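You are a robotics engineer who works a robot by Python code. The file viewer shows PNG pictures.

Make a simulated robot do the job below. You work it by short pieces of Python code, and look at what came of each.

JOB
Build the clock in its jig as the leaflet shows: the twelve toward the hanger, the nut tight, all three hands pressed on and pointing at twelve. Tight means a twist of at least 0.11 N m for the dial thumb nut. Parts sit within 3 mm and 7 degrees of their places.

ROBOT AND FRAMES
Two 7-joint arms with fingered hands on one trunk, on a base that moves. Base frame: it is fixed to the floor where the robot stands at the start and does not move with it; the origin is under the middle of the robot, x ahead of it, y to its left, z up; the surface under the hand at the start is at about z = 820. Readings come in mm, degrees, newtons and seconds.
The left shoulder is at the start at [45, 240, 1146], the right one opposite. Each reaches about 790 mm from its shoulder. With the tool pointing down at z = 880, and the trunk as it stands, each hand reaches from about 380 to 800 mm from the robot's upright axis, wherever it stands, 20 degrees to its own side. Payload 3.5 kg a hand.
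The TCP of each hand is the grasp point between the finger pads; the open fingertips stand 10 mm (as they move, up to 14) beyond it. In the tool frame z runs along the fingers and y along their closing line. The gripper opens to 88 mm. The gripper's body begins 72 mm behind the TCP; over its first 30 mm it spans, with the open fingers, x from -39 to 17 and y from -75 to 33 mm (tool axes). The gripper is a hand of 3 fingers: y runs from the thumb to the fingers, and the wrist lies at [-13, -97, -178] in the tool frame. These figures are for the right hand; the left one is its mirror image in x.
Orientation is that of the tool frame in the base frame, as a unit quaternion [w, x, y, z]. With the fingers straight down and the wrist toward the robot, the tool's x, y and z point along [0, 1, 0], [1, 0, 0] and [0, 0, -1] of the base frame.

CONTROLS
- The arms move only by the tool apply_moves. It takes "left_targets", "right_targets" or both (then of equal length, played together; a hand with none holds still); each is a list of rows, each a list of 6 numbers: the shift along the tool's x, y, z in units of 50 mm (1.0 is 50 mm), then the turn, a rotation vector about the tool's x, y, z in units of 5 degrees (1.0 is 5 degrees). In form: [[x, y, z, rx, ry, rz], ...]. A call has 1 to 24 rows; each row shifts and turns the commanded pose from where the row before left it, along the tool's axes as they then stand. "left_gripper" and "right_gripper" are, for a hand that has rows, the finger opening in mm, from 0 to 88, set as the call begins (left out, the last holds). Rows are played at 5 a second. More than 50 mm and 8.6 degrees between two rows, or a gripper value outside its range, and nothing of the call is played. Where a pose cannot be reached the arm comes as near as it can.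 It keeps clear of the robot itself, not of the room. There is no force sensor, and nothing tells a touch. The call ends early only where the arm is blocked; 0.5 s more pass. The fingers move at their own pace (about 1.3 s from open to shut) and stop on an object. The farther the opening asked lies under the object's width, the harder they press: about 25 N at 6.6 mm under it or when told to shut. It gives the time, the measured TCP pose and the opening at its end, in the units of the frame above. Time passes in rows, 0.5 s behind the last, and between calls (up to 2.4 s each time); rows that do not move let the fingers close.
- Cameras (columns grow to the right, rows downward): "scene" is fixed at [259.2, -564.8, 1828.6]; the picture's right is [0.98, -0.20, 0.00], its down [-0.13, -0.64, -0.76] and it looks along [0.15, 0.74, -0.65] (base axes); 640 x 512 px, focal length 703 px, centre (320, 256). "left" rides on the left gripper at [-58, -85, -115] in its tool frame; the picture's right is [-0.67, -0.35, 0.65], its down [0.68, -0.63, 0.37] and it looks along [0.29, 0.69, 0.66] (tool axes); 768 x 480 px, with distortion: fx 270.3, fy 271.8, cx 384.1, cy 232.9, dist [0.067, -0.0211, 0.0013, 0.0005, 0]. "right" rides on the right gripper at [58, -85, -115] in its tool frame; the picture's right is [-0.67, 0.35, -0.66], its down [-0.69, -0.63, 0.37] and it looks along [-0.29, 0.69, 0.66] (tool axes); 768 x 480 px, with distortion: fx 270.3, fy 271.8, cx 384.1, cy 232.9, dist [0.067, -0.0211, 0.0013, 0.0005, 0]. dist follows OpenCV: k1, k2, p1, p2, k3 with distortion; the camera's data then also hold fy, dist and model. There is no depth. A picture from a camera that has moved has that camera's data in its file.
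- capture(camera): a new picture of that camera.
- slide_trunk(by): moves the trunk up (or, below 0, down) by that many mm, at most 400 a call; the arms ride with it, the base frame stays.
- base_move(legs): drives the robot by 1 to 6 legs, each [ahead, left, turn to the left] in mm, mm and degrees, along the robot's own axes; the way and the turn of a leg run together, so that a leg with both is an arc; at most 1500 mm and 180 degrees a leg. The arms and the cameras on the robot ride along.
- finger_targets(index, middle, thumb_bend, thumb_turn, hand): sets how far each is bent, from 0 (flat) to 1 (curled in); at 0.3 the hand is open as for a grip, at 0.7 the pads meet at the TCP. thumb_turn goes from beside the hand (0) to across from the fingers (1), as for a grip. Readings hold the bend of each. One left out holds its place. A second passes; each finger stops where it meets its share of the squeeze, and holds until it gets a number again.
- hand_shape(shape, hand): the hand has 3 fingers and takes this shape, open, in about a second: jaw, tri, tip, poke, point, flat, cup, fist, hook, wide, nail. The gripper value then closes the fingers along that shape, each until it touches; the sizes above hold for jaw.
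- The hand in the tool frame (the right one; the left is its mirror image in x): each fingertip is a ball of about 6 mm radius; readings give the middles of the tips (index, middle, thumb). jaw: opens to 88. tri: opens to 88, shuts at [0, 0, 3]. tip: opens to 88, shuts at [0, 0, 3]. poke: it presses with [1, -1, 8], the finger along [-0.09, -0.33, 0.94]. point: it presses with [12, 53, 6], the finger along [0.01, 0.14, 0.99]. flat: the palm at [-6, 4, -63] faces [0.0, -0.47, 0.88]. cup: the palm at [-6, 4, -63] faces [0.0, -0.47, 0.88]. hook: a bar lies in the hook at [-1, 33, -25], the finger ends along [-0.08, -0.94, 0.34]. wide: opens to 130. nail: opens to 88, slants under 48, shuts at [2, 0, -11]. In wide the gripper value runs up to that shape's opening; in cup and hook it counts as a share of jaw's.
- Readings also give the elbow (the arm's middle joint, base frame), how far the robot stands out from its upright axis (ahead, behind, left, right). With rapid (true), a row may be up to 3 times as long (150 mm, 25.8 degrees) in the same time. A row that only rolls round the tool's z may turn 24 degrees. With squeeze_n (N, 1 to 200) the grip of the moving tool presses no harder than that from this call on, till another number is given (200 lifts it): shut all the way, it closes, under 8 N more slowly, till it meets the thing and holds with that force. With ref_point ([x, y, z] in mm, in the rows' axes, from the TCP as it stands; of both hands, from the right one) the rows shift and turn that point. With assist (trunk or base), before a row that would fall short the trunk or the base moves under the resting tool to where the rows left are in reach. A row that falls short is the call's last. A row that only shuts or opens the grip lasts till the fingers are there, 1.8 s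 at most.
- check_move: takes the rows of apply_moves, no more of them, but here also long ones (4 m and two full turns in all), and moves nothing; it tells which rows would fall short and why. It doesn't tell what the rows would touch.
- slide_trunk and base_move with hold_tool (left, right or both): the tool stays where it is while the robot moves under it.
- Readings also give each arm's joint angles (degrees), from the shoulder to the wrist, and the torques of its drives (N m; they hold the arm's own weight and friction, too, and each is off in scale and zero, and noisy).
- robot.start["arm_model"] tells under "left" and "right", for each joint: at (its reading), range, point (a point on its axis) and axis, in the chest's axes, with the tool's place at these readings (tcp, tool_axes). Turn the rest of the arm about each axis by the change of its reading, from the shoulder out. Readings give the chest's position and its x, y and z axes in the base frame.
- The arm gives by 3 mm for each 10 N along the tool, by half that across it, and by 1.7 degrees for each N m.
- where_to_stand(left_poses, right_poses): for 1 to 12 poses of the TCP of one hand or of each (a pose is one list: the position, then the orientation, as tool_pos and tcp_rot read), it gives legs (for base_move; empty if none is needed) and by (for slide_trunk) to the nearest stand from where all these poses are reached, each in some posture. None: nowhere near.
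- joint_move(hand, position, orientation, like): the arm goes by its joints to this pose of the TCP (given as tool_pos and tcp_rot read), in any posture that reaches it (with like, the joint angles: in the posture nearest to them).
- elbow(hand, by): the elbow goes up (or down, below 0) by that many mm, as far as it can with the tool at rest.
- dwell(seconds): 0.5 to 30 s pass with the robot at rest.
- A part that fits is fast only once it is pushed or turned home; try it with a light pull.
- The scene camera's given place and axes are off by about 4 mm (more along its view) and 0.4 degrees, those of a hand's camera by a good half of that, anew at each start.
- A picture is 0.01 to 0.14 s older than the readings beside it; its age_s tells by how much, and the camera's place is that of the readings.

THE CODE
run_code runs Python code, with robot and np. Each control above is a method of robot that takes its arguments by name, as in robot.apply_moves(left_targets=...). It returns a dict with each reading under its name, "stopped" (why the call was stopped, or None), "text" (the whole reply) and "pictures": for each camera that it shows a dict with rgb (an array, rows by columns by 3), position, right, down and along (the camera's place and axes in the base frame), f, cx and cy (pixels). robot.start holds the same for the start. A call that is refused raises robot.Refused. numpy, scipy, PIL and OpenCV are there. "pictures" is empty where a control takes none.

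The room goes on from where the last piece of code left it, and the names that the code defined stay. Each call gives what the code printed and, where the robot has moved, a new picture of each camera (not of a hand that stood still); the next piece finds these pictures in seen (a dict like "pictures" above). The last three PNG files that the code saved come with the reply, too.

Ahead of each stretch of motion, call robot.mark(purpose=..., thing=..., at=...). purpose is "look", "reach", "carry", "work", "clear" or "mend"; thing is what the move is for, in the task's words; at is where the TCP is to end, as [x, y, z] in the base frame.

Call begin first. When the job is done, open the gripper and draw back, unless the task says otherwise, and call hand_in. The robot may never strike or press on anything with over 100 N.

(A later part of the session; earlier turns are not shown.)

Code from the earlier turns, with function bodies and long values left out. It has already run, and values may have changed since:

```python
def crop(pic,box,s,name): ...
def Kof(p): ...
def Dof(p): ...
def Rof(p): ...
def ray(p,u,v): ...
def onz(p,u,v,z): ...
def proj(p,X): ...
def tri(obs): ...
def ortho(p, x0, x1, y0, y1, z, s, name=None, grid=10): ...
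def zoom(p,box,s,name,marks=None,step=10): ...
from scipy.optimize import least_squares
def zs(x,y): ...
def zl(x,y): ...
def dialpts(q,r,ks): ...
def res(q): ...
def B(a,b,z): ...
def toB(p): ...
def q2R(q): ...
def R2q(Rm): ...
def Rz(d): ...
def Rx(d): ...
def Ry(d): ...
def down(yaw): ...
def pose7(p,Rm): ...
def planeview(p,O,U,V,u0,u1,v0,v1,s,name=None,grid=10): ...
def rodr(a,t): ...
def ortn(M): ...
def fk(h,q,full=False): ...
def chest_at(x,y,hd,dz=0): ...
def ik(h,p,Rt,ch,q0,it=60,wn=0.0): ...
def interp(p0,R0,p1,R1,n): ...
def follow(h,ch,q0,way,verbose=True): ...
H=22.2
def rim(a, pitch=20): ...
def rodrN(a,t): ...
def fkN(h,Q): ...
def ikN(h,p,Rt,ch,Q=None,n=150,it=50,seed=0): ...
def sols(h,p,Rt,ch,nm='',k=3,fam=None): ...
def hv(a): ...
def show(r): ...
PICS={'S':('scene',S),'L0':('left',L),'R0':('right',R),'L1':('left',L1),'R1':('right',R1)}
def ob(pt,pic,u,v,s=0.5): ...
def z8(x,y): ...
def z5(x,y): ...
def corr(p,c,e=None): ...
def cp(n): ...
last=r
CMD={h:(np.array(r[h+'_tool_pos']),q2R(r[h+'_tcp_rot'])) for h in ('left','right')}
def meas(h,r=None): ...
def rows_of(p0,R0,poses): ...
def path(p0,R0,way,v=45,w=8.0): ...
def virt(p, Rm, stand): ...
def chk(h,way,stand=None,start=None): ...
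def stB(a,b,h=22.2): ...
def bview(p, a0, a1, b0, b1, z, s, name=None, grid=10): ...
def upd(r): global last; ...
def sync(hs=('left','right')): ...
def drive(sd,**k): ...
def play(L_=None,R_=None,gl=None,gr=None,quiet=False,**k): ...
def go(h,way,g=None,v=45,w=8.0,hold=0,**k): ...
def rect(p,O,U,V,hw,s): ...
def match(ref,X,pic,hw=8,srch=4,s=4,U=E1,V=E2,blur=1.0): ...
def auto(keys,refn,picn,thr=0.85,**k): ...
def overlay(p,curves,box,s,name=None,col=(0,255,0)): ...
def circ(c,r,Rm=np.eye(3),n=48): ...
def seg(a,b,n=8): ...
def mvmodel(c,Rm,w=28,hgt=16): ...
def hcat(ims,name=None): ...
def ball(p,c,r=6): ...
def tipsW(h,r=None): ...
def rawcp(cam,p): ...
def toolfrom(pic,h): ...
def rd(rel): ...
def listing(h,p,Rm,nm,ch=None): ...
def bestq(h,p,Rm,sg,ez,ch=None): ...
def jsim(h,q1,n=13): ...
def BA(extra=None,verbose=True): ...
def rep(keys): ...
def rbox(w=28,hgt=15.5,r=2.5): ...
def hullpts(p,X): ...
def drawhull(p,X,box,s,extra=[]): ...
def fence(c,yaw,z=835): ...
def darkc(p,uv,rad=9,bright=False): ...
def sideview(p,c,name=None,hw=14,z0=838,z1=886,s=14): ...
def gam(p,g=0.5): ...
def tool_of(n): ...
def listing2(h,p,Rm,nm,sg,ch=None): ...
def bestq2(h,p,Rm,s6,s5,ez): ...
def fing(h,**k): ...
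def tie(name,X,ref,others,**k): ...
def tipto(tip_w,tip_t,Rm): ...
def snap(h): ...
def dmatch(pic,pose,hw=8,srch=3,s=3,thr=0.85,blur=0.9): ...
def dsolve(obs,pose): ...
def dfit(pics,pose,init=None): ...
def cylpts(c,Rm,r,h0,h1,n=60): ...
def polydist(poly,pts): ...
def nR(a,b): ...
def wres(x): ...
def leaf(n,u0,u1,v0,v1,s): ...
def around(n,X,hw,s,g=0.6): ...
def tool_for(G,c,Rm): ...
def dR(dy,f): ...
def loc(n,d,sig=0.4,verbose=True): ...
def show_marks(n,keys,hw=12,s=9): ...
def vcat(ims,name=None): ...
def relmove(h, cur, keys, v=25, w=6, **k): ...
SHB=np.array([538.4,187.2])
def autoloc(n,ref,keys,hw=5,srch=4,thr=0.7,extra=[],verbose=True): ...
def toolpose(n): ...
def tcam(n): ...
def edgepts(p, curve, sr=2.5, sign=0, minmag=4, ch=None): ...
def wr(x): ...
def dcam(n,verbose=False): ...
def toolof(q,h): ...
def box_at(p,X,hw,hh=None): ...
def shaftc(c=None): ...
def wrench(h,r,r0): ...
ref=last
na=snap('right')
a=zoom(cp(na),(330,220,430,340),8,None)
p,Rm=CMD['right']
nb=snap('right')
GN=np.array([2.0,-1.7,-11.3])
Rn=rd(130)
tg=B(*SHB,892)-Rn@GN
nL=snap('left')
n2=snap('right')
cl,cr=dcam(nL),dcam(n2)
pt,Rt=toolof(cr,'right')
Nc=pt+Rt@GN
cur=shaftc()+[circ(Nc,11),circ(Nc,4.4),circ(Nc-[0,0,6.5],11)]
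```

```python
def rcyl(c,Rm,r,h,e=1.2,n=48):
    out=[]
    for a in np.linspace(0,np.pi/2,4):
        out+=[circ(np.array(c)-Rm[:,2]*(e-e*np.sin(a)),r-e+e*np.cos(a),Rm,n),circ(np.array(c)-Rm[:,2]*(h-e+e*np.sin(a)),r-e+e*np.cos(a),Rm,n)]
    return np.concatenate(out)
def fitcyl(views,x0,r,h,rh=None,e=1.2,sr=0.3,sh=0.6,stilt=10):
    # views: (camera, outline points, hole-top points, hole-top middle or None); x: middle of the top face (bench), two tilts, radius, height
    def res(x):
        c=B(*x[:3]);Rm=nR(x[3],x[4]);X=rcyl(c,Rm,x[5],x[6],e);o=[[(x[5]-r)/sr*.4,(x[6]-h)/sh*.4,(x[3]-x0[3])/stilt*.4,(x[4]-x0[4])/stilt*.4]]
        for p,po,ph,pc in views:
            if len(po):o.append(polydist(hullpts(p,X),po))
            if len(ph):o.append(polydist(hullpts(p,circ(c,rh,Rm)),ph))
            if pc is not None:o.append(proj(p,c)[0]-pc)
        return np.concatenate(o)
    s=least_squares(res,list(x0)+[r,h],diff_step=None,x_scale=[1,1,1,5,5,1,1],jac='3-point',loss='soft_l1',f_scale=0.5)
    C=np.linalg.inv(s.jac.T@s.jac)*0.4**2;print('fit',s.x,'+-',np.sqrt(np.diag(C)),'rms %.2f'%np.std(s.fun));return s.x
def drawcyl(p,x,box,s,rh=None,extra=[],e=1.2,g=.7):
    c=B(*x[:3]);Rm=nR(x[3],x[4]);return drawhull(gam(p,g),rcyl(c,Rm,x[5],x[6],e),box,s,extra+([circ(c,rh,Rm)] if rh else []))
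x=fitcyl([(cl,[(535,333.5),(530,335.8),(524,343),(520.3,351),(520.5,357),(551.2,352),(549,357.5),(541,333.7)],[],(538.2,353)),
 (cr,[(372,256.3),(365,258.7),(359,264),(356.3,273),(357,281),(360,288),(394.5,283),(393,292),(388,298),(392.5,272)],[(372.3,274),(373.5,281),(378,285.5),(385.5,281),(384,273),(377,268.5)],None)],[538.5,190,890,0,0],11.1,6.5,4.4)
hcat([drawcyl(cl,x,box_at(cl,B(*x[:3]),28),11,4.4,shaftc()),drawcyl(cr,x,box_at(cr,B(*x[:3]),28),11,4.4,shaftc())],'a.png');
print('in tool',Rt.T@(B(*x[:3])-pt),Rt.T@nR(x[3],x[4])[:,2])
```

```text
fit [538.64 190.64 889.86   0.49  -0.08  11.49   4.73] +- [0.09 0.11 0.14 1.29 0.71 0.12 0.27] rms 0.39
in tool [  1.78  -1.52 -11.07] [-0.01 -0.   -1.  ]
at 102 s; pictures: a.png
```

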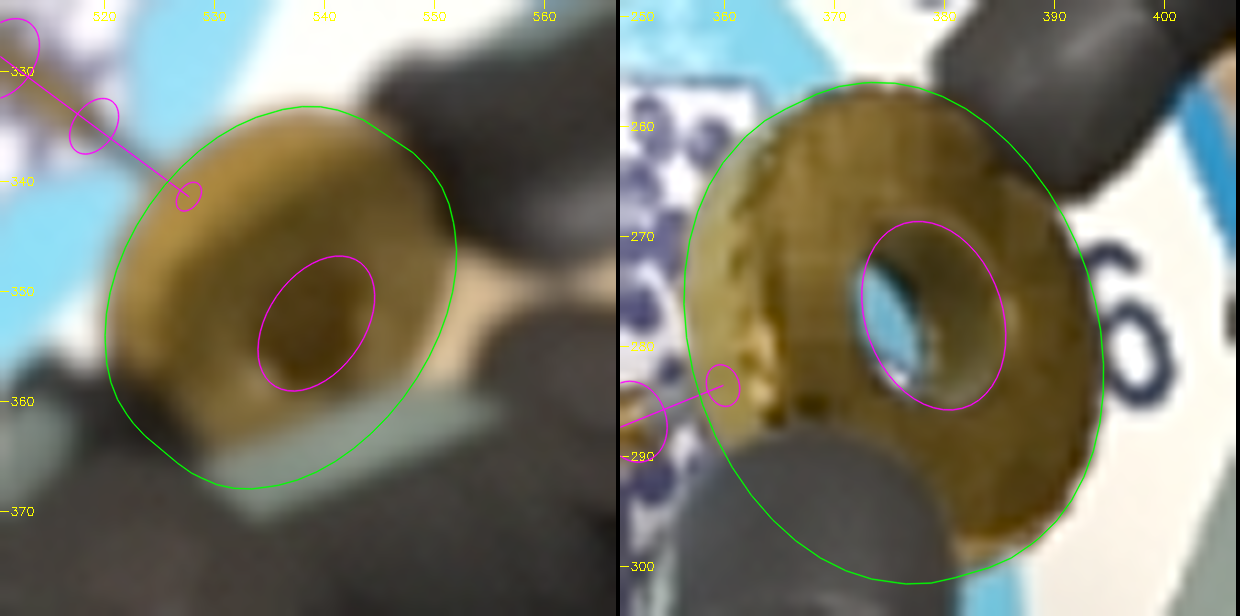

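```python
GN=Rt.T@(B(*x[:3])-pt)
p,Rm=CMD['right'];dl=B(SHB[0]-x[0],SHB[1]-x[1],0)
r=go('right',[(p+dl+[0,0,-3],Rm,2.5),(p+dl+[0,0,-26.5],Rm,6)]);ref=last
nL=snap('left');n2=snap('right');cl,cr=dcam(nL),dcam(n2)
pt,Rt=toolof(cr,'right');x2=x.copy();x2[:3]=toB(pt+Rt@GN);print('nut',x2[:3])
hcat([drawcyl(cl,x2,box_at(cl,B(*x2[:3]),28),11,4.4,shaftc()),drawcyl(cr,x2,box_at(cr,B(*x2[:3]),28),11,4.4,shaftc())],'a.png');
```

```text
t 104.7 chest [26.4, 129.5, 1143.5]
right [428.  375.9 853.2] B [538.3  186.32 853.2 ] err [-0.27 -0.14 -1.  ] rot err [-0.06  0.1  -0.1 ] w 17.1 
   q [73.9, 9.0, -47.3, 53.8, 123.1, -106.3, -46.0] el [407.7, 72.9, 1029.4] tips [[2.4, 14.1, -10.6], [-7.4, -2.7, -44.8], [2.4, -16.6, -11.3]]
L27 dial seen at [538.17 185.2  848.84] twelve 0.36 tilt [ 0.09 -0.19] n 10 rms 0.12
R34 dial seen at [539.44 184.71 848.45] twelve 0.57 tilt [0.22 0.24] n 11 rms 0.27
nut [538.95 185.72 863.54]
at 105 s; pictures: scene, right, a.png
```

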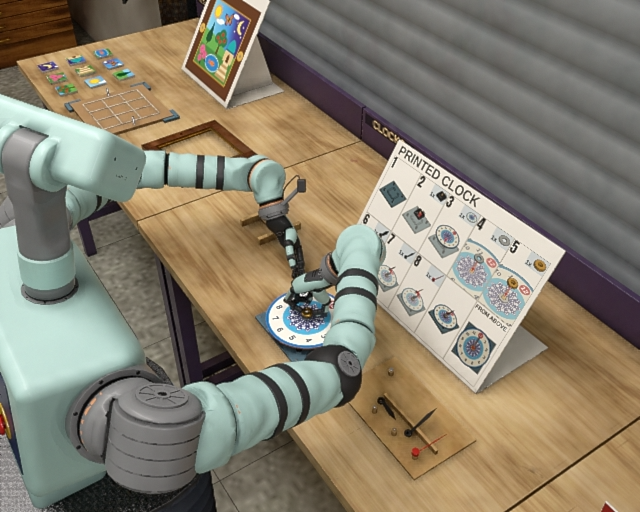

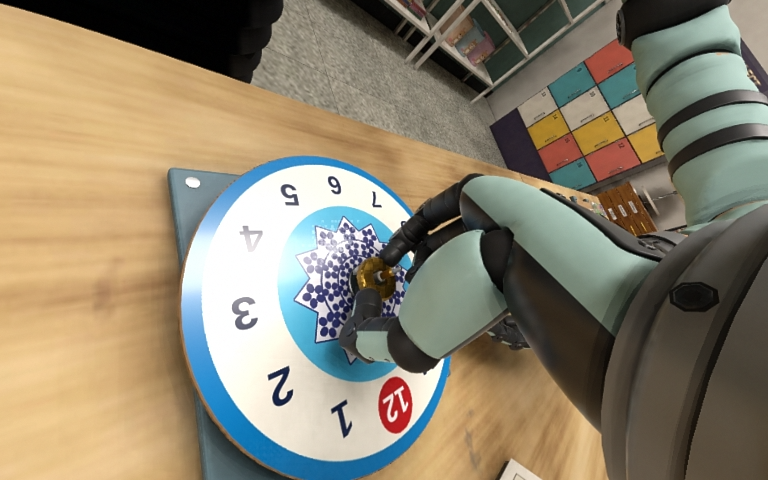

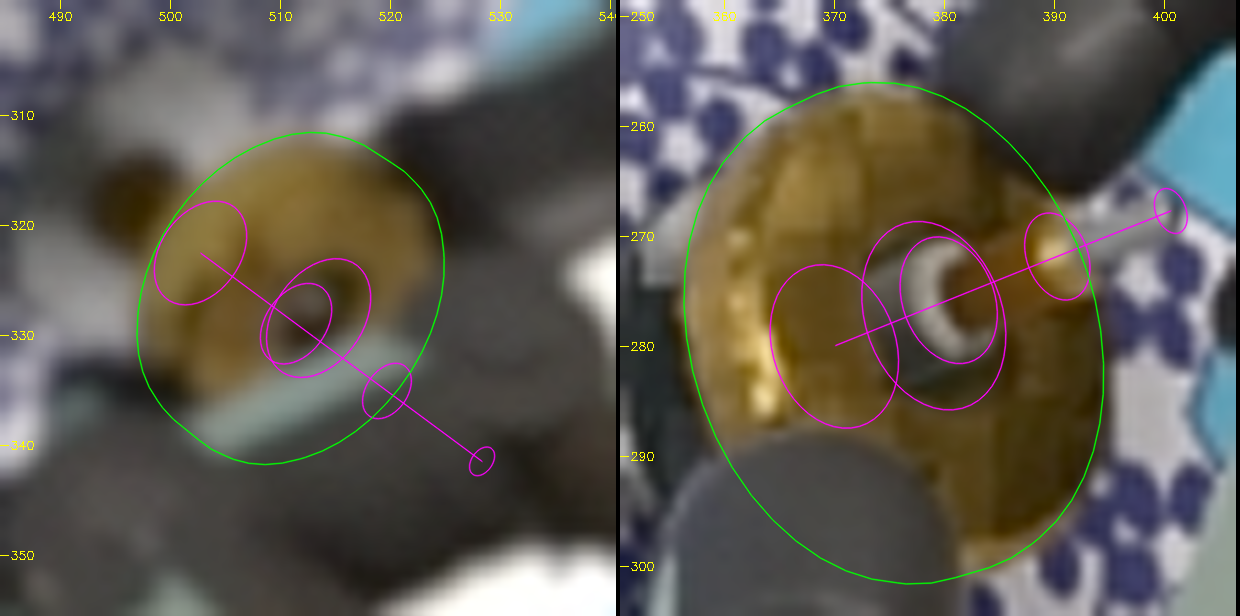

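```python
p,Rm=CMD['right'];dl=B(SHB[0]-x2[0],SHB[1]-x2[1],0)
r=go('right',[(p+dl+[0,0,-0.5],Rm),(p+dl+[0,0,-5],Rm,1.5)]);print('force',wrench('right',last,ref))
def nutlook(name='a.png',GN_=None):
    global nL,n2,cl,cr,pt,Rt
    nL=snap('left');n2=snap('right');cl,cr=dcam(nL),dcam(n2)
    pt,Rt=toolof(cr,'right');x2=x.copy();x2[:3]=toB(pt+Rt@GN);print('nut by hand',x2[:3])
    hcat([drawcyl(cl,x2,box_at(cl,B(*x2[:3]),28),11,4.4,shaftc()),drawcyl(cr,x2,box_at(cr,B(*x2[:3]),28),11,4.4,shaftc())],name);return x2
x2=nutlook()
```

```text
t 105.9 chest [26.4, 129.3, 1143.6]
right [426.7 377.  848.5] B [537.51 187.83 848.5 ] err [-0.5 -0.2 -0.7] rot err [-0.06  0.1  -0.19] w 17.2 
   q [73.7, 8.4, -47.4, 53.1, 122.4, -105.8, -46.7] el [404.2, 76.8, 1029.1] tips [[2.4, 14.1, -10.6], [-7.4, -2.7, -44.8], [2.4, -16.6, -11.3]]
force [ 1.49 -0.81  1.52]
L28 dial seen at [538.13 185.15 848.74] twelve 0.33 tilt [ 0.14 -0.12] n 8 rms 0.11
R35 dial seen at [538.76 186.62 848.38] twelve 0.43 tilt [0.21 0.28] n 11 rms 0.28
nut by hand [538.27 187.49 859.05]
at 106 s; pictures: scene, right, a.png
```

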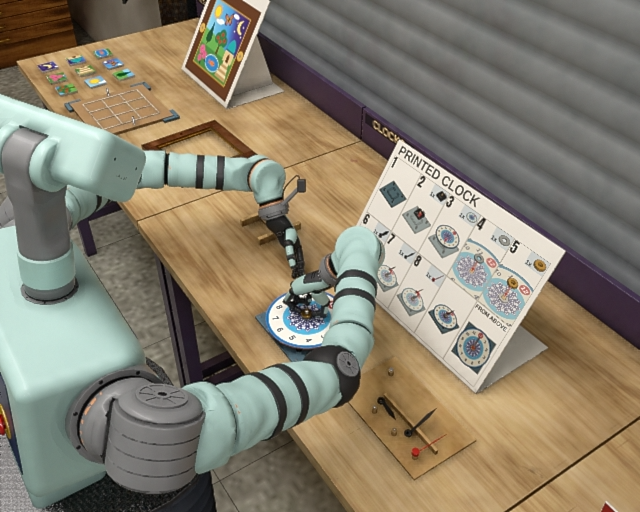

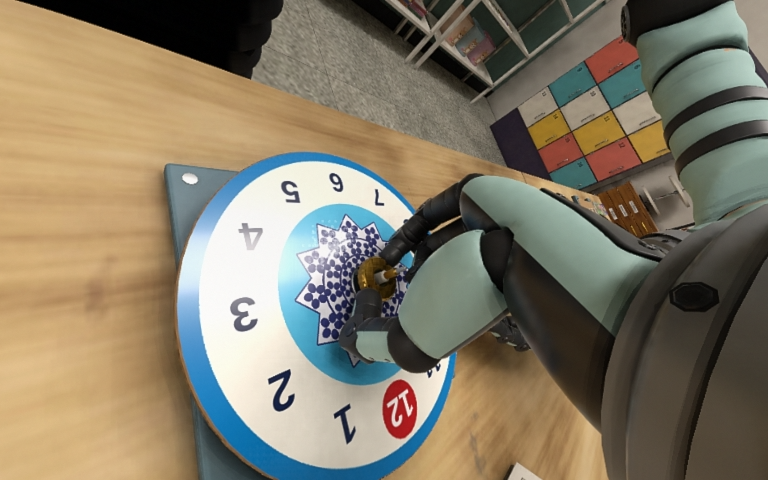

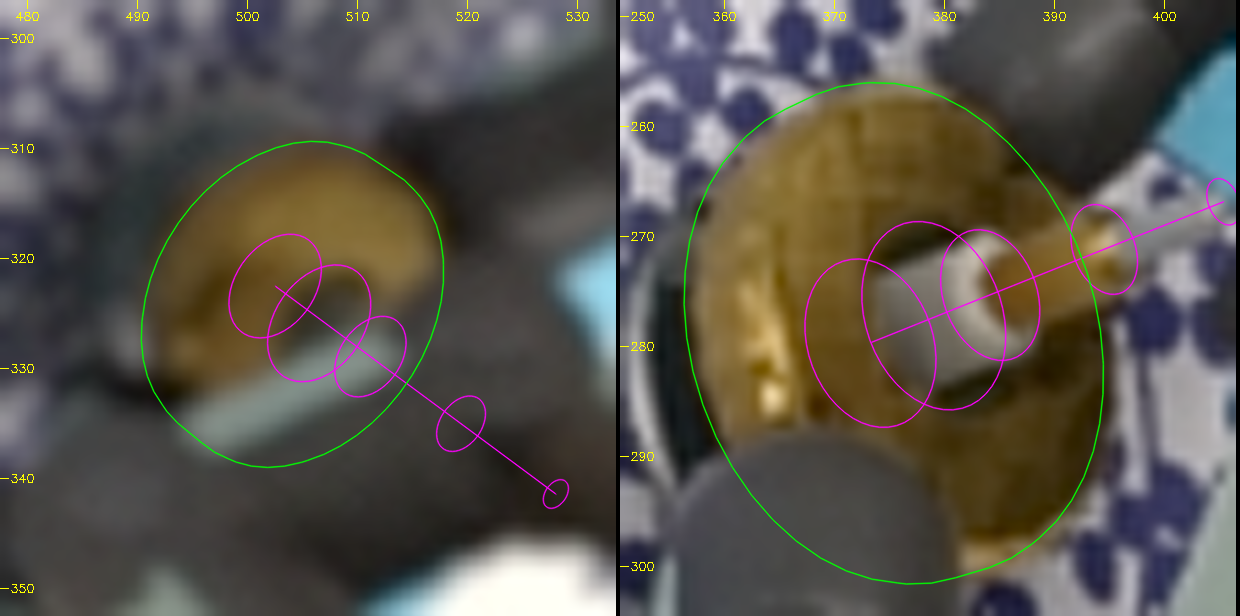

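```python
def turnposes(p0,R0,G,ang,dz=0,step=8):
    c=p0+R0@G;n=int(np.ceil(abs(ang)/step));out=[]
    for t in np.arange(1,n+1)/n:
        Rm=Rz(ang*t)@R0;out.append((c+[0,0,dz*t]-Rm@G,Rm))
    return out
p,Rm=CMD['right'];p=p+[0,0,-0.7]
ps=[(p,Rm)]+turnposes(p,Rm,GN,-130,-0.4,8)
t=robot.check_move(right_targets=rows_of(*CMD['right'],ps))['text'];print(t)
if t.startswith('every'):
    robot.mark(purpose='work',thing='dial thumb nut',at=list(ps[-1][0]))
    r=play(None,ps);print('torques',r['right_joint torques'])
    x2=nutlook()
```

```text
every row is in reach
right fingertips at the last pose, as now bent (base frame): [[443.0, 381.0, 858.0], [430.0, 366.0, 893.0], [414.0, 369.0, 859.0]]
t 109.8 chest [25.0, 129.8, 1143.2]
right [429.5 373.2 849.4] B [538.67 183.25 849.4 ] err [-0.3  -0.65  1.3 ] rot err [-0.16 -0.03 -0.03] w 17.7 
   q [54.2, 3.5, -48.5, 92.5, 46.5, -122.3, 105.4] el [346.9, 49.6, 940.4] tips [[2.4, 13.9, -11.4], [-7.0, -2.1, -46.0], [2.4, -16.6, -11.3]]
torques [10.45, -2.22, 4.91, 2.89, -0.07, -0.36, 0.03]
L29 dial seen at [538.33 184.92 848.69] twelve 0.49 tilt [ 0.05 -0.07] n 12 rms 0.18
R36 dial seen at [537.8  185.79 849.08] twelve 0.48 tilt [-0.28 -0.06] n 14 rms 0.24
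nut by hand [538.15 187.67 858.72]
at 110 s; pictures: scene, right, a.png
```

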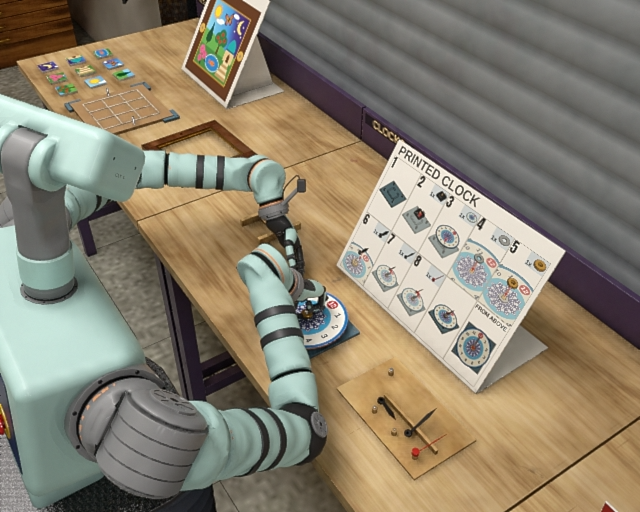

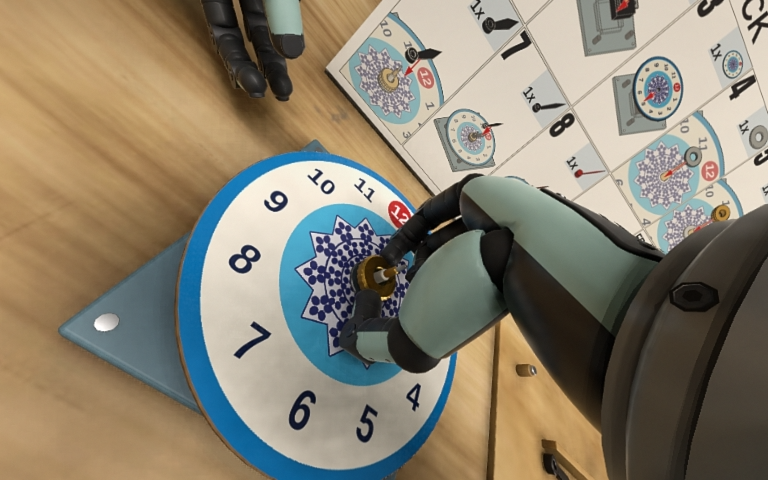

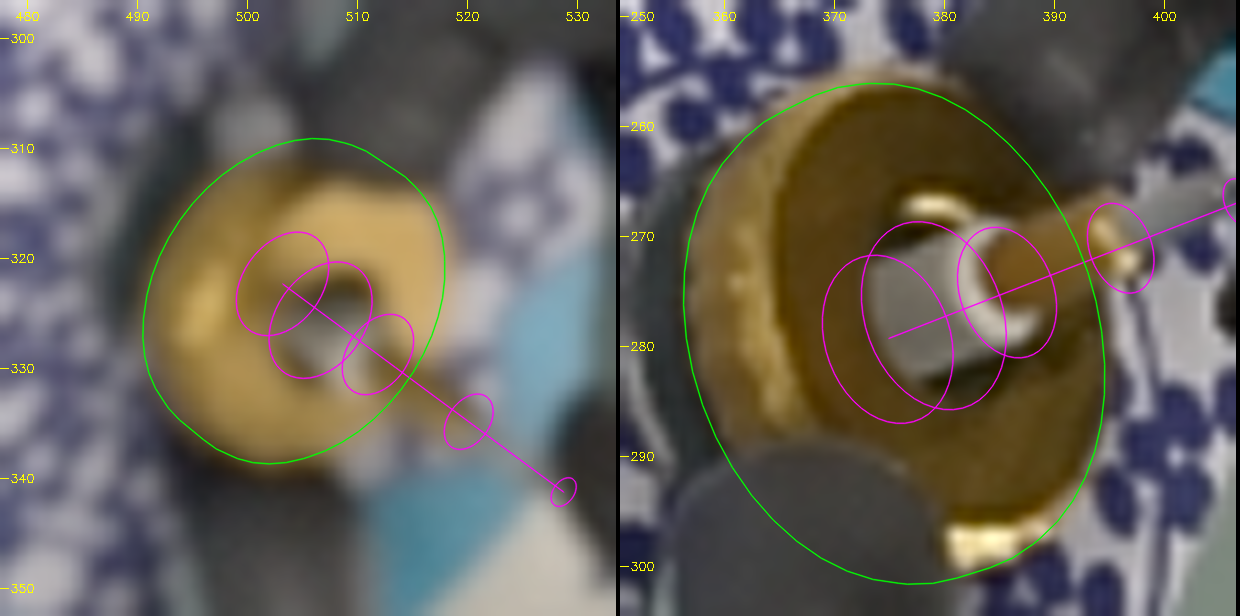

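```python
import inspect
x2=nutlook('a.png')
from PIL import Image
Image.fromarray(PICS[nL][1]['rgb']).save('l.png');Image.fromarray(PICS[n2][1]['rgb']).save('r.png')
print(x,GN)
```

```text
L30 dial seen at [538.33 184.92 848.69] twelve 0.50 tilt [ 0.05 -0.06] n 12 rms 0.18
R37 dial seen at [537.8  185.79 849.08] twelve 0.48 tilt [-0.28 -0.05] n 14 rms 0.24
nut by hand [538.15 187.66 858.72]
[538.64 190.64 889.86   0.49  -0.08  11.49   4.73] [  1.78  -1.52 -11.07]
at 110 s; pictures: a.png, l.png, r.png
```

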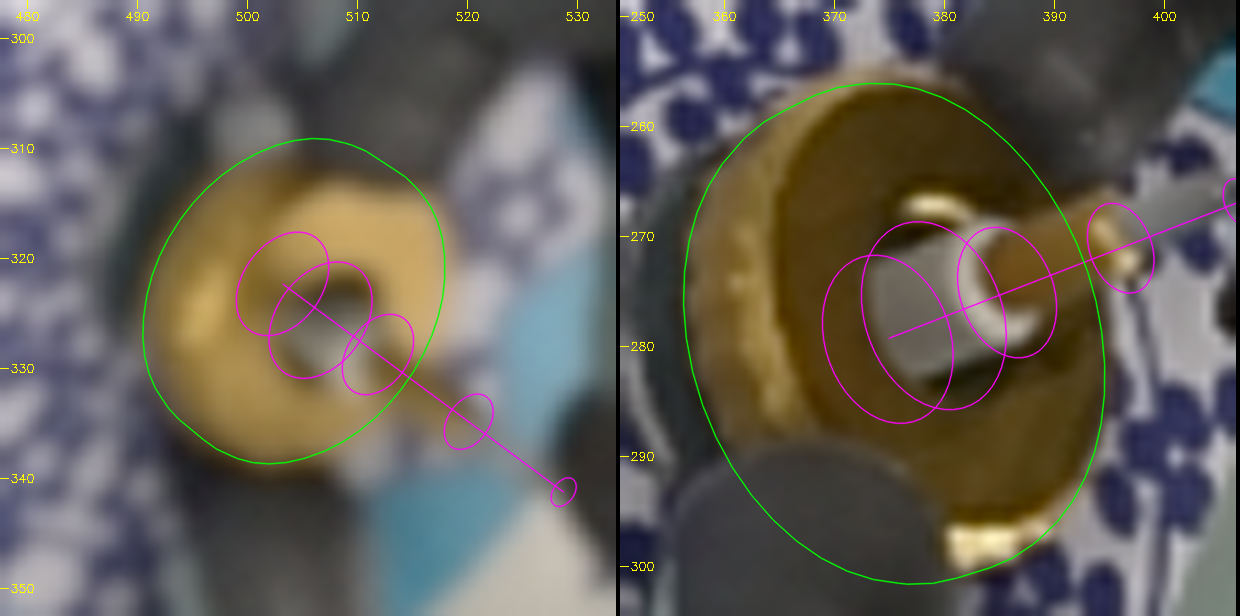

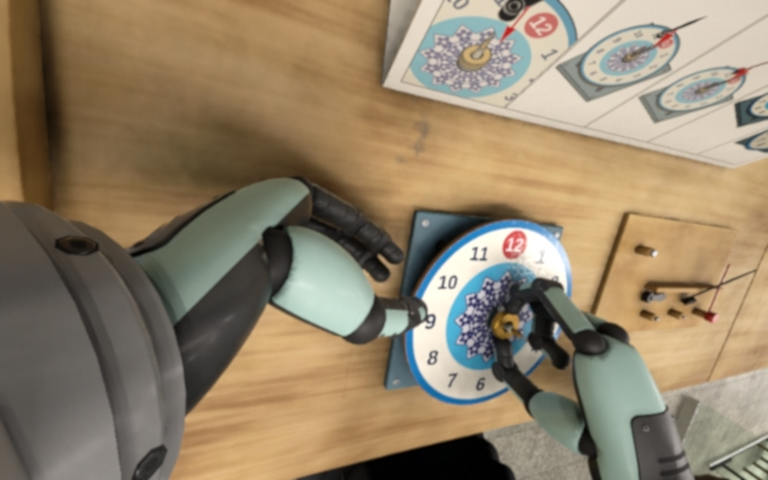

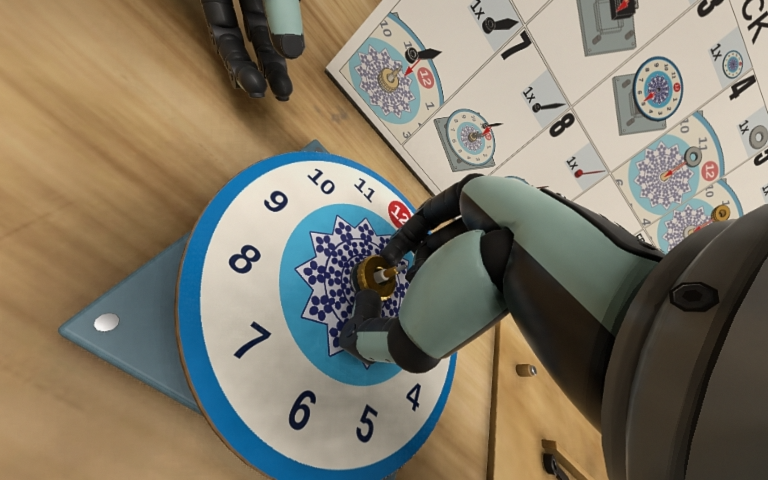

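```python
GA=np.array([GN[0],GN[1],0.])
def yawof(Rm): return (np.degrees(np.arctan2(Rm[1,1],Rm[0,1]))-H+180)%360-180
def roll(ang,step,g=None,pre=0,post=0,**k):
    # roll about the nut's axis, ang>0 counterclockwise seen from above
    n=int(np.ceil(abs(ang)/step));rows=[[0.]*6]*pre+[[0,0,0,0,0,-ang/n/5]]*n+[[0.]*6]*post
    if g is not None:k['right_gripper']=g
    r=robot.apply_moves(right_targets=rows,ref_point=[float(v) for v in GA],**k);upd(r)
    CMD['right']=turnposes(*CMD['right'],GA,ang)[-1]
    if r['stopped']:print('STOPPED',r['text'])
    rep(r);return r
def rep(r):
    p,Rm=meas('right',r);print('t',r['t'],'yaw %.1f (cmd %.1f)'%(yawof(Rm),yawof(CMD['right'][1])),'axis',toB(p+Rm@GA),'err',toB(p-CMD['right'][0]),'w',r['right_gripper_width'],'tips',r['right_fingertips'][0],r['right_fingertips'][2],'tq',r['right_joint torques'])
robot.mark(purpose='work',thing='dial thumb nut',at=[float(v) for v in CMD['right'][0]])
print(toB(CMD['right'][0]+CMD['right'][1]@GA))
r1=roll(135,17,g=33,pre=1)
nL=snap('left');n2=snap('right');cl,cr=dcam(nL),dcam(n2)
x2=x.copy();x2[:3]=[*SHB,858.7];x2[3:5]=0
hcat([drawcyl(cl,x2,box_at(cl,B(*x2[:3]),28),11,4.4,shaftc()),drawcyl(cr,x2,box_at(cr,B(*x2[:3]),28),11,4.4,shaftc())],'a.png')
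```

```text
[537.67 185.51 848.1 ]
t 113.0 yaw 135.1 (cmd 135.0) axis [538.29 183.05 848.39] err [ 0.62 -2.46  0.3 ] w 33.4 tips [1.2, 22.9, -9.7] [1.3, -23.8, -12.1] tq [15.32, 2.23, 5.65, 1.76, 0.39, 0.05, 0.07]
L31 dial seen at [538.39 184.98 848.96] twelve 0.46 tilt [ 0.06 -0.04] n 7 rms 0.09
R38 dial seen at [539.22 185.64 848.23] twelve 0.59 tilt [0.18 0.17] n 12 rms 0.24
at 113 s; pictures: scene, right, a.png
```

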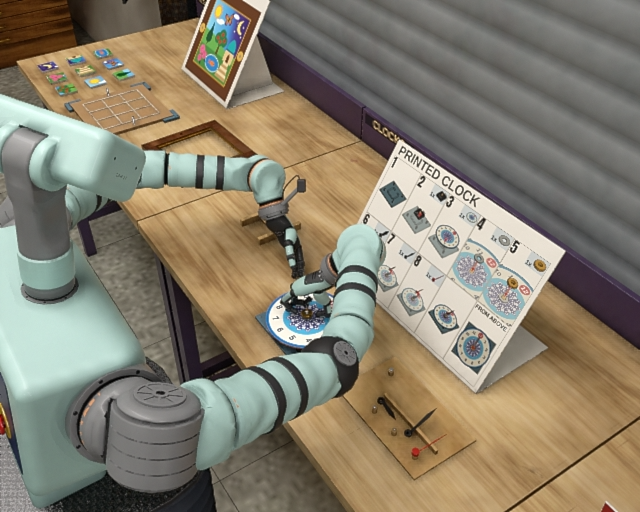

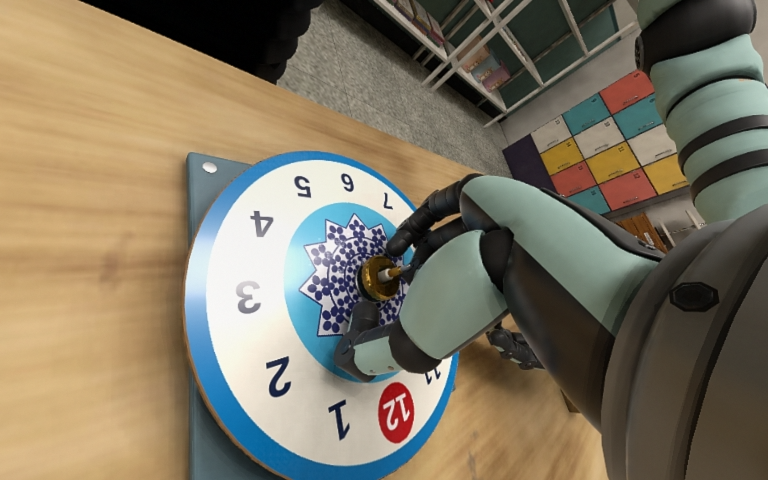

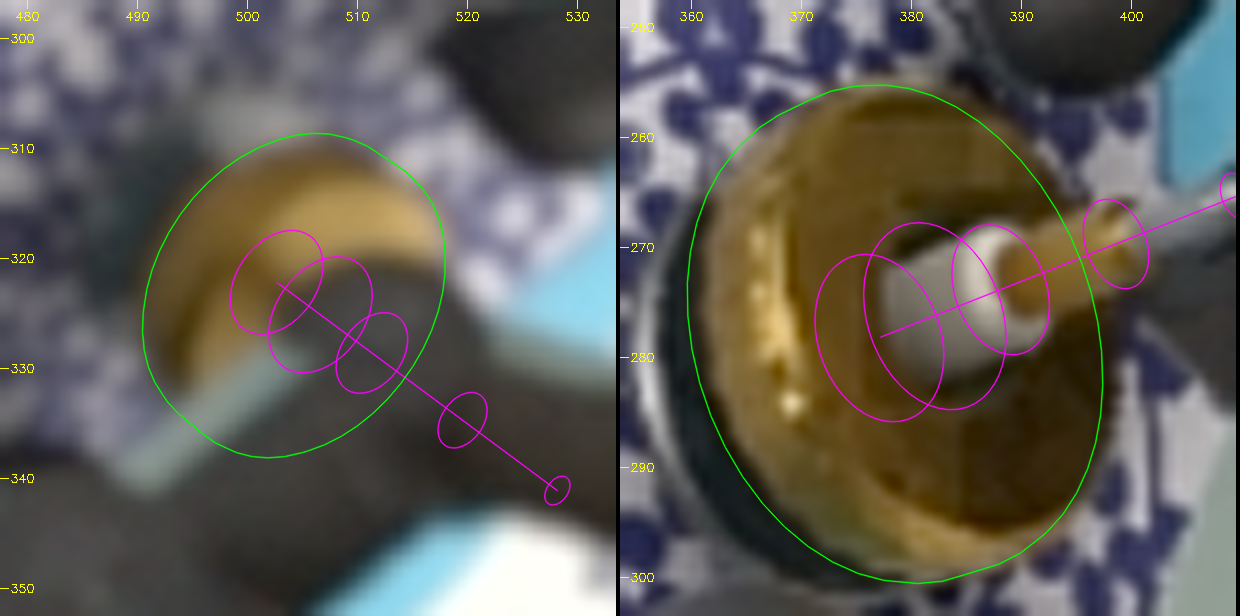

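```python
def shut(dz=0,dxy=(0,0),sq=8,n=3):
    p,Rm=CMD['right'];p1=p+B(dxy[0],dxy[1],dz)-B(0,0,0)
    r=play(R_=[(p1,Rm)]*n,gr=0,quiet=True,squeeze_n=sq);rep(r);return r
def nutpic(z,name='a.png',left=False):
    global n2,cr,nL,cl
    n2=snap('right');cr=dcam(n2);x2=x.copy();x2[:3]=[*SHB,z];x2[3:5]=0
    ims=[drawcyl(cr,x2,box_at(cr,B(*x2[:3]),28),11,4.4,shaftc()),sideview(cr,B(*SHB,855),None,16,838,882,14)]
    if left:
        nL=snap('left');cl=dcam(nL);ims.append(drawcyl(cl,x2,box_at(cl,B(*x2[:3]),28),11,4.4,shaftc()))
    hcat(ims,name)
s0=sideview(cr,B(*SHB,855),None,16,838,882,14)
r2=shut(-1.8,(0,0.5),8,3)
r3=roll(-150,15)
print(wrench('right',r3,r2))
nutpic(858.7,left=True)
Image.fromarray(s0).save('b.png')
```

```text
t 114.1 yaw 135.0 (cmd 135.0) axis [538.84 185.74 846.5 ] err [ 1.17 -0.27  0.2 ] w 20.3 tips [2.3, 14.6, -11.1] [2.5, -18.6, -11.9] tq [14.55, 1.76, 5.44, 1.9, 0.19, -0.04, 0.1]
t 116.7 yaw -15.2 (cmd -15.0) axis [537.91 185.7  846.7 ] err [ 0.23 -0.32  0.4 ] w 15.7 tips [1.8, 13.3, -10.2] [0.6, -16.0, -10.4] tq [10.79, -2.31, 4.99, 2.8, -0.43, -0.49, 0.12]
[ 1.18  1.9  -3.32]
R39 dial seen at [538.38 185.35 848.05] twelve 1.05 tilt [-0.06 -0.28] n 12 rms 0.17
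L32 dial seen at [539.   184.85 848.63] twelve 1.00 tilt [ 0.29 -0.14] n 10 rms 0.18
at 117 s; pictures: scene, right, a.png, b.png
```

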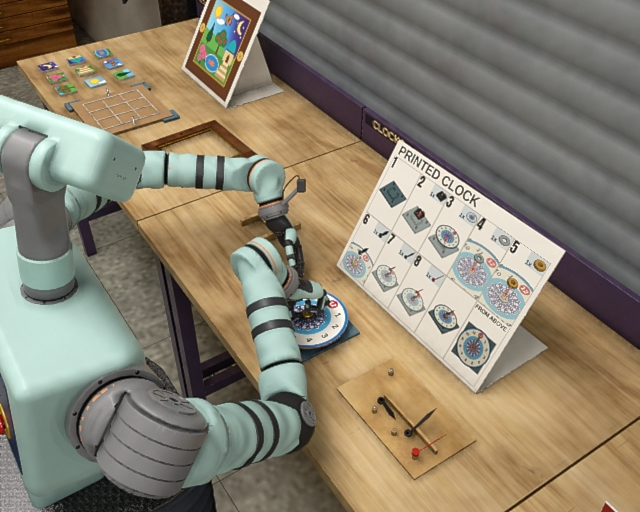

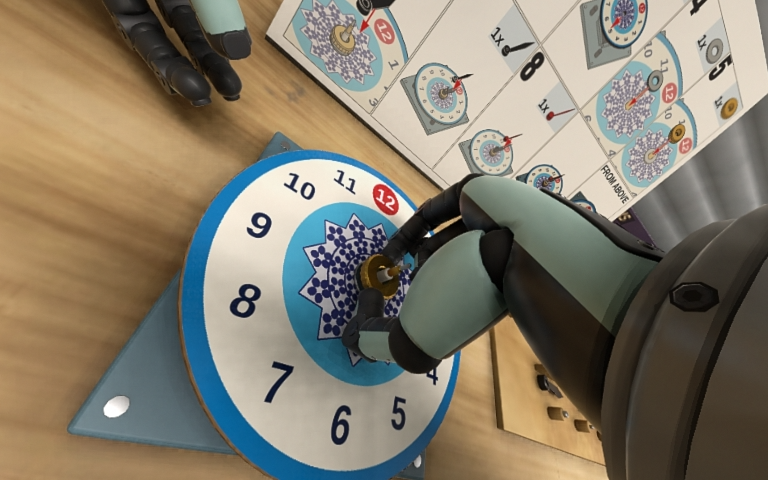

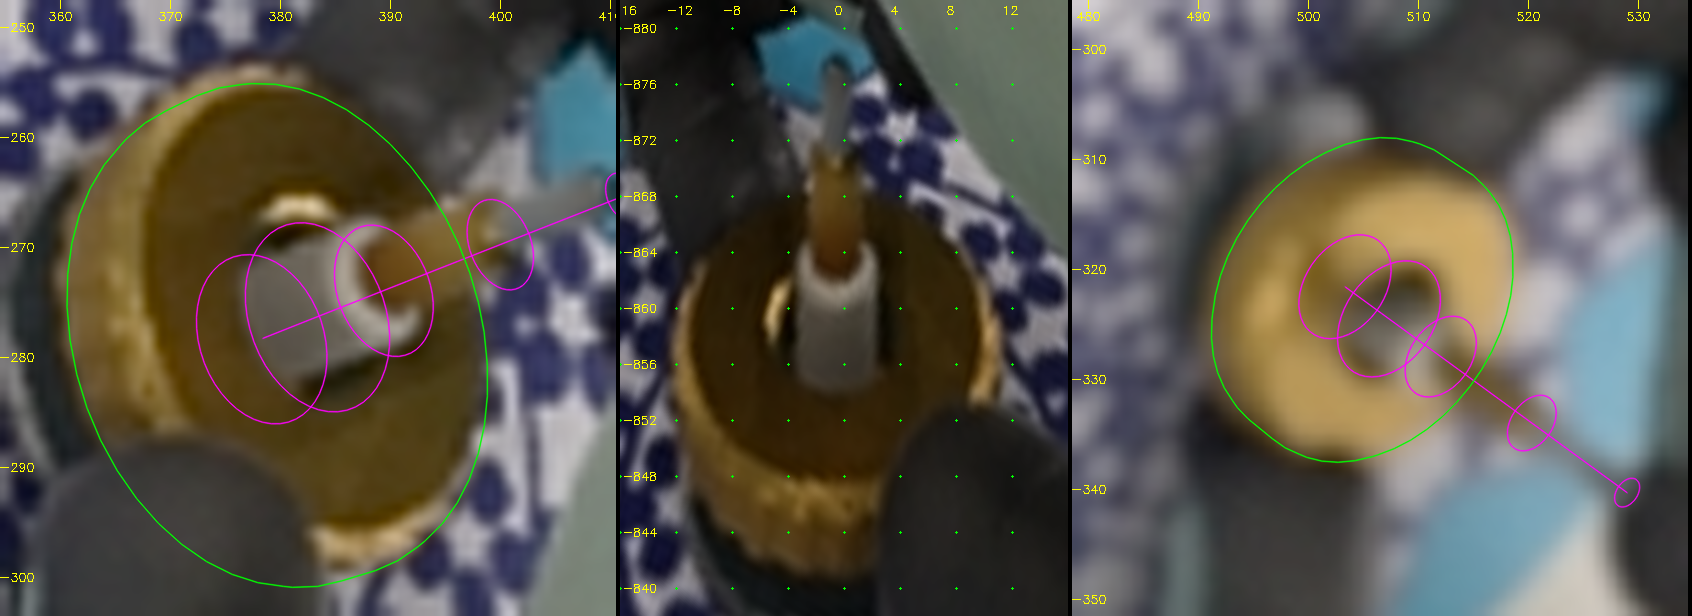

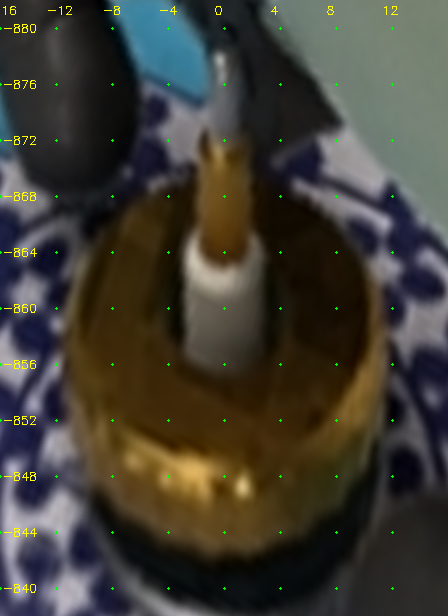

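```python
print([k for k in PICS if k[0]=='R'][-8:])
hcat([sideview(dcam(n),B(*SHB,855),None,14,838,882,16) for n in ['R35','R37','R38','R39']],'a.png')
hcat([sideview(dcam(n),B(*SHB,855),None,14,838,882,16) for n in ['L28','L30','L31','L32']],'b.png')
```

```text
['R32', 'R33', 'R34', 'R35', 'R36', 'R37', 'R38', 'R39']
R35 dial seen at [538.76 186.62 848.38] twelve 0.43 tilt [0.21 0.28] n 11 rms 0.28
R37 dial seen at [537.8  185.79 849.08] twelve 0.48 tilt [-0.28 -0.05] n 14 rms 0.24
R38 dial seen at [539.22 185.64 848.23] twelve 0.59 tilt [0.18 0.17] n 12 rms 0.24
R39 dial seen at [538.38 185.35 848.05] twelve 1.05 tilt [-0.06 -0.28] n 12 rms 0.17
L28 dial seen at [538.13 185.15 848.74] twelve 0.33 tilt [ 0.14 -0.12] n 8 rms 0.11
L30 dial seen at [538.33 184.92 848.69] twelve 0.50 tilt [ 0.05 -0.06] n 12 rms 0.18
L31 dial seen at [538.39 184.98 848.96] twelve 0.46 tilt [ 0.06 -0.04] n 7 rms 0.09
L32 dial seen at [539.   184.85 848.63] twelve 1.00 tilt [ 0.29 -0.14] n 10 rms 0.18
at 117 s; pictures: a.png, b.png
```

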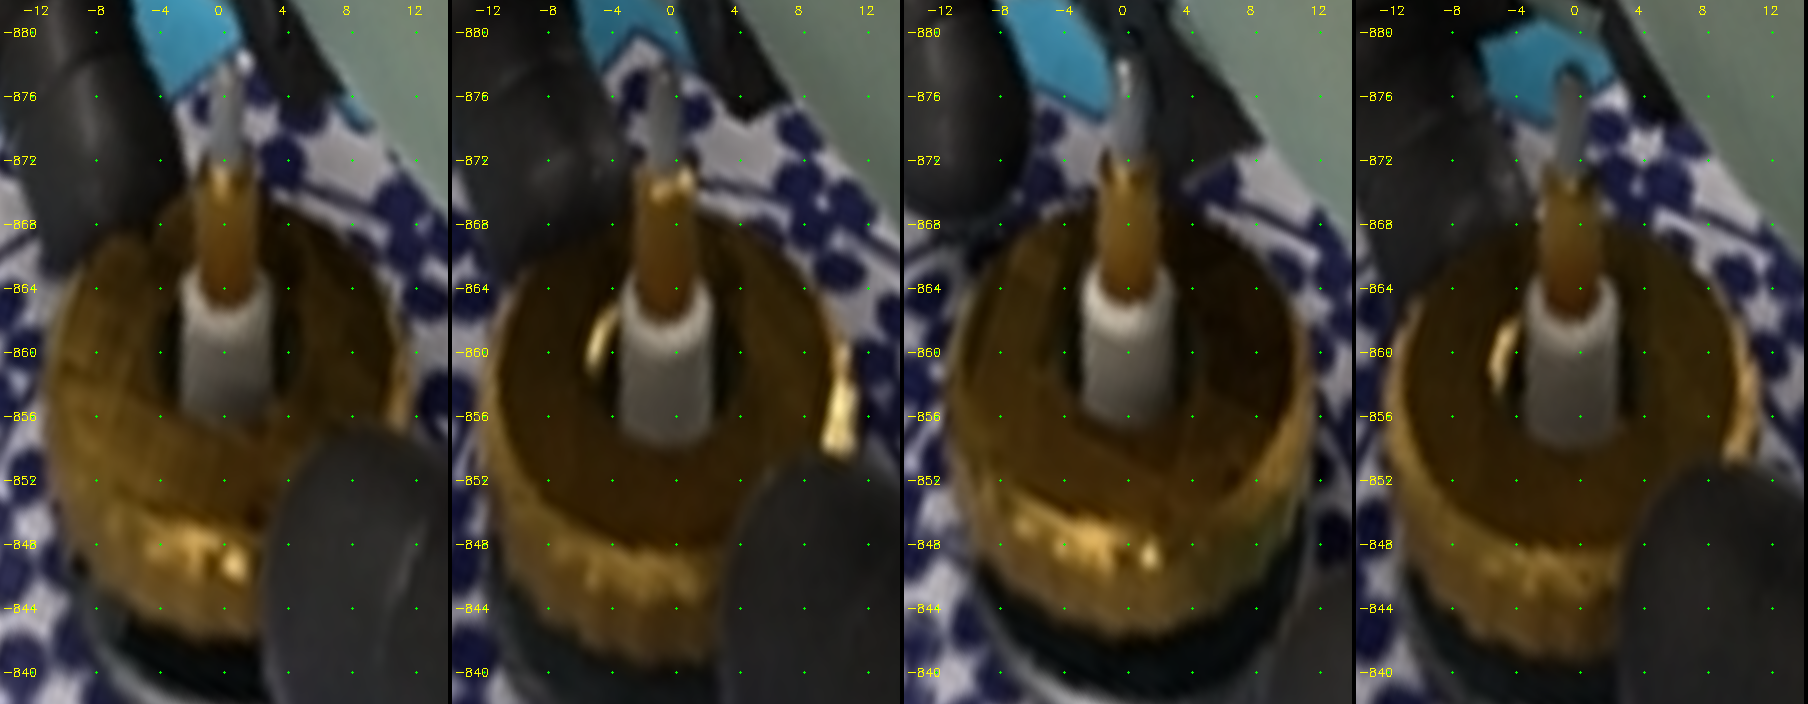

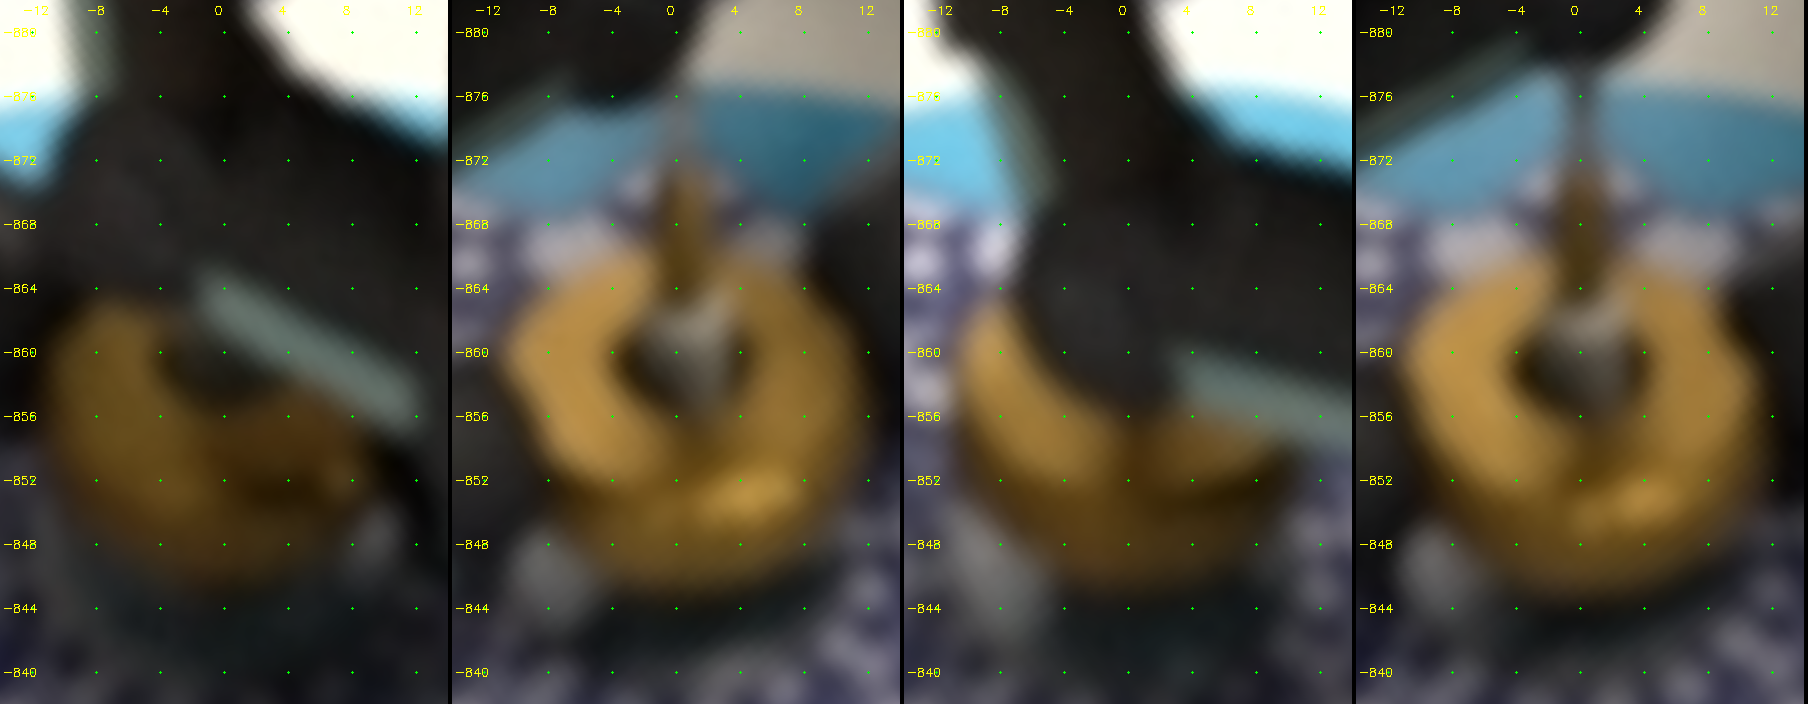

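```python
def stroke(dz0=0,dz=-0.6,sq=8,a=150):
    roll(a,19,g=33,pre=1)
    ra=shut(dz0,(0,0),sq,3)
    p,Rm=CMD['right'];n=10
    rows=[[0,0,-dz/n/50,0,0,a/n/5]]*n
    r=robot.apply_moves(right_targets=rows,ref_point=[float(v) for v in GA],rapid=True);upd(r)
    CMD['right']=turnposes(p,Rm,GA,-a,dz)[-1]
    if r['stopped']:print('STOPPED',r['text'])
    rep(r);return r
ST=[]
for i in range(2):
    stroke(0.3 if i==0 else 0.4,-0.7);ST.append(snap('right'));nL=snap('left')
hcat([sideview(dcam(n),B(*SHB,855),None,14,836,882,16) for n in ['R39']+ST],'a.png')
```

```text
t 119.9 yaw 135.2 (cmd 135.0) axis [538.28 184.35 846.49] err [ 0.61 -1.66  0.2 ] w 32.1 tips [1.2, 21.9, -9.9] [0.7, -24.6, -10.7] tq [15.45, 1.42, 5.45, 1.69, 0.33, 0.06, 0.04]
t 121.6 yaw 135.1 (cmd 135.0) axis [538.54 183.93 846.09] err [ 0.86 -2.09 -0.5 ] w 16.1 tips [1.7, 12.9, -10.2] [2.6, -17.4, -10.9] tq [14.86, 1.5, 5.53, 1.37, 0.45, -0.06, 0.14]
t 124.0 yaw -14.7 (cmd -15.0) axis [539.17 187.22 845.3 ] err [ 1.51  1.21 -0.6 ] w 15.7 tips [1.7, 12.9, -10.2] [1.1, -15.6, -10.9] tq [10.47, -1.26, 5.49, 2.57, -0.23, -0.2, 0.06]
t 127.2 yaw 135.0 (cmd 135.0) axis [537.71 185.34 846.18] err [ 0.04 -0.67  0.3 ] w 33.1 tips [1.2, 21.8, -10.7] [1.1, -23.2, -10.1] tq [15.34, 1.63, 5.71, 1.27, 0.39, 0.1, 0.14]
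t 128.9 yaw 134.7 (cmd 135.0) axis [537.77 184.99 846.29] err [ 0.11 -1.02  0.  ] w 16.3 tips [1.4, 13.0, -10.4] [2.8, -16.2, -11.8] tq [14.72, 1.28, 5.96, 0.99, 0.39, -0.07, 0.07]
t 131.5 yaw -15.1 (cmd -15.0) axis [537.27 185.2  845.9 ] err [-0.4  -0.81  0.3 ] w 16.1 tips [1.4, 13.0, -10.4] [2.8, -16.2, -11.8] tq [11.25, -0.63, 6.31, 1.63, -0.23, -0.52, 0.08]
R39 dial seen at [538.38 185.35 848.05] twelve 1.05 tilt [-0.06 -0.28] n 12 rms 0.17
R40 dial seen at [539.2  184.7  848.48] twelve 1.32 tilt [-0.19  0.04] n 12 rms 0.16
R41 dial seen at [538.65 186.07 848.47] twelve 1.00 tilt [-0.2   0.01] n 12 rms 0.14
at 131 s; pictures: scene, a.png
```

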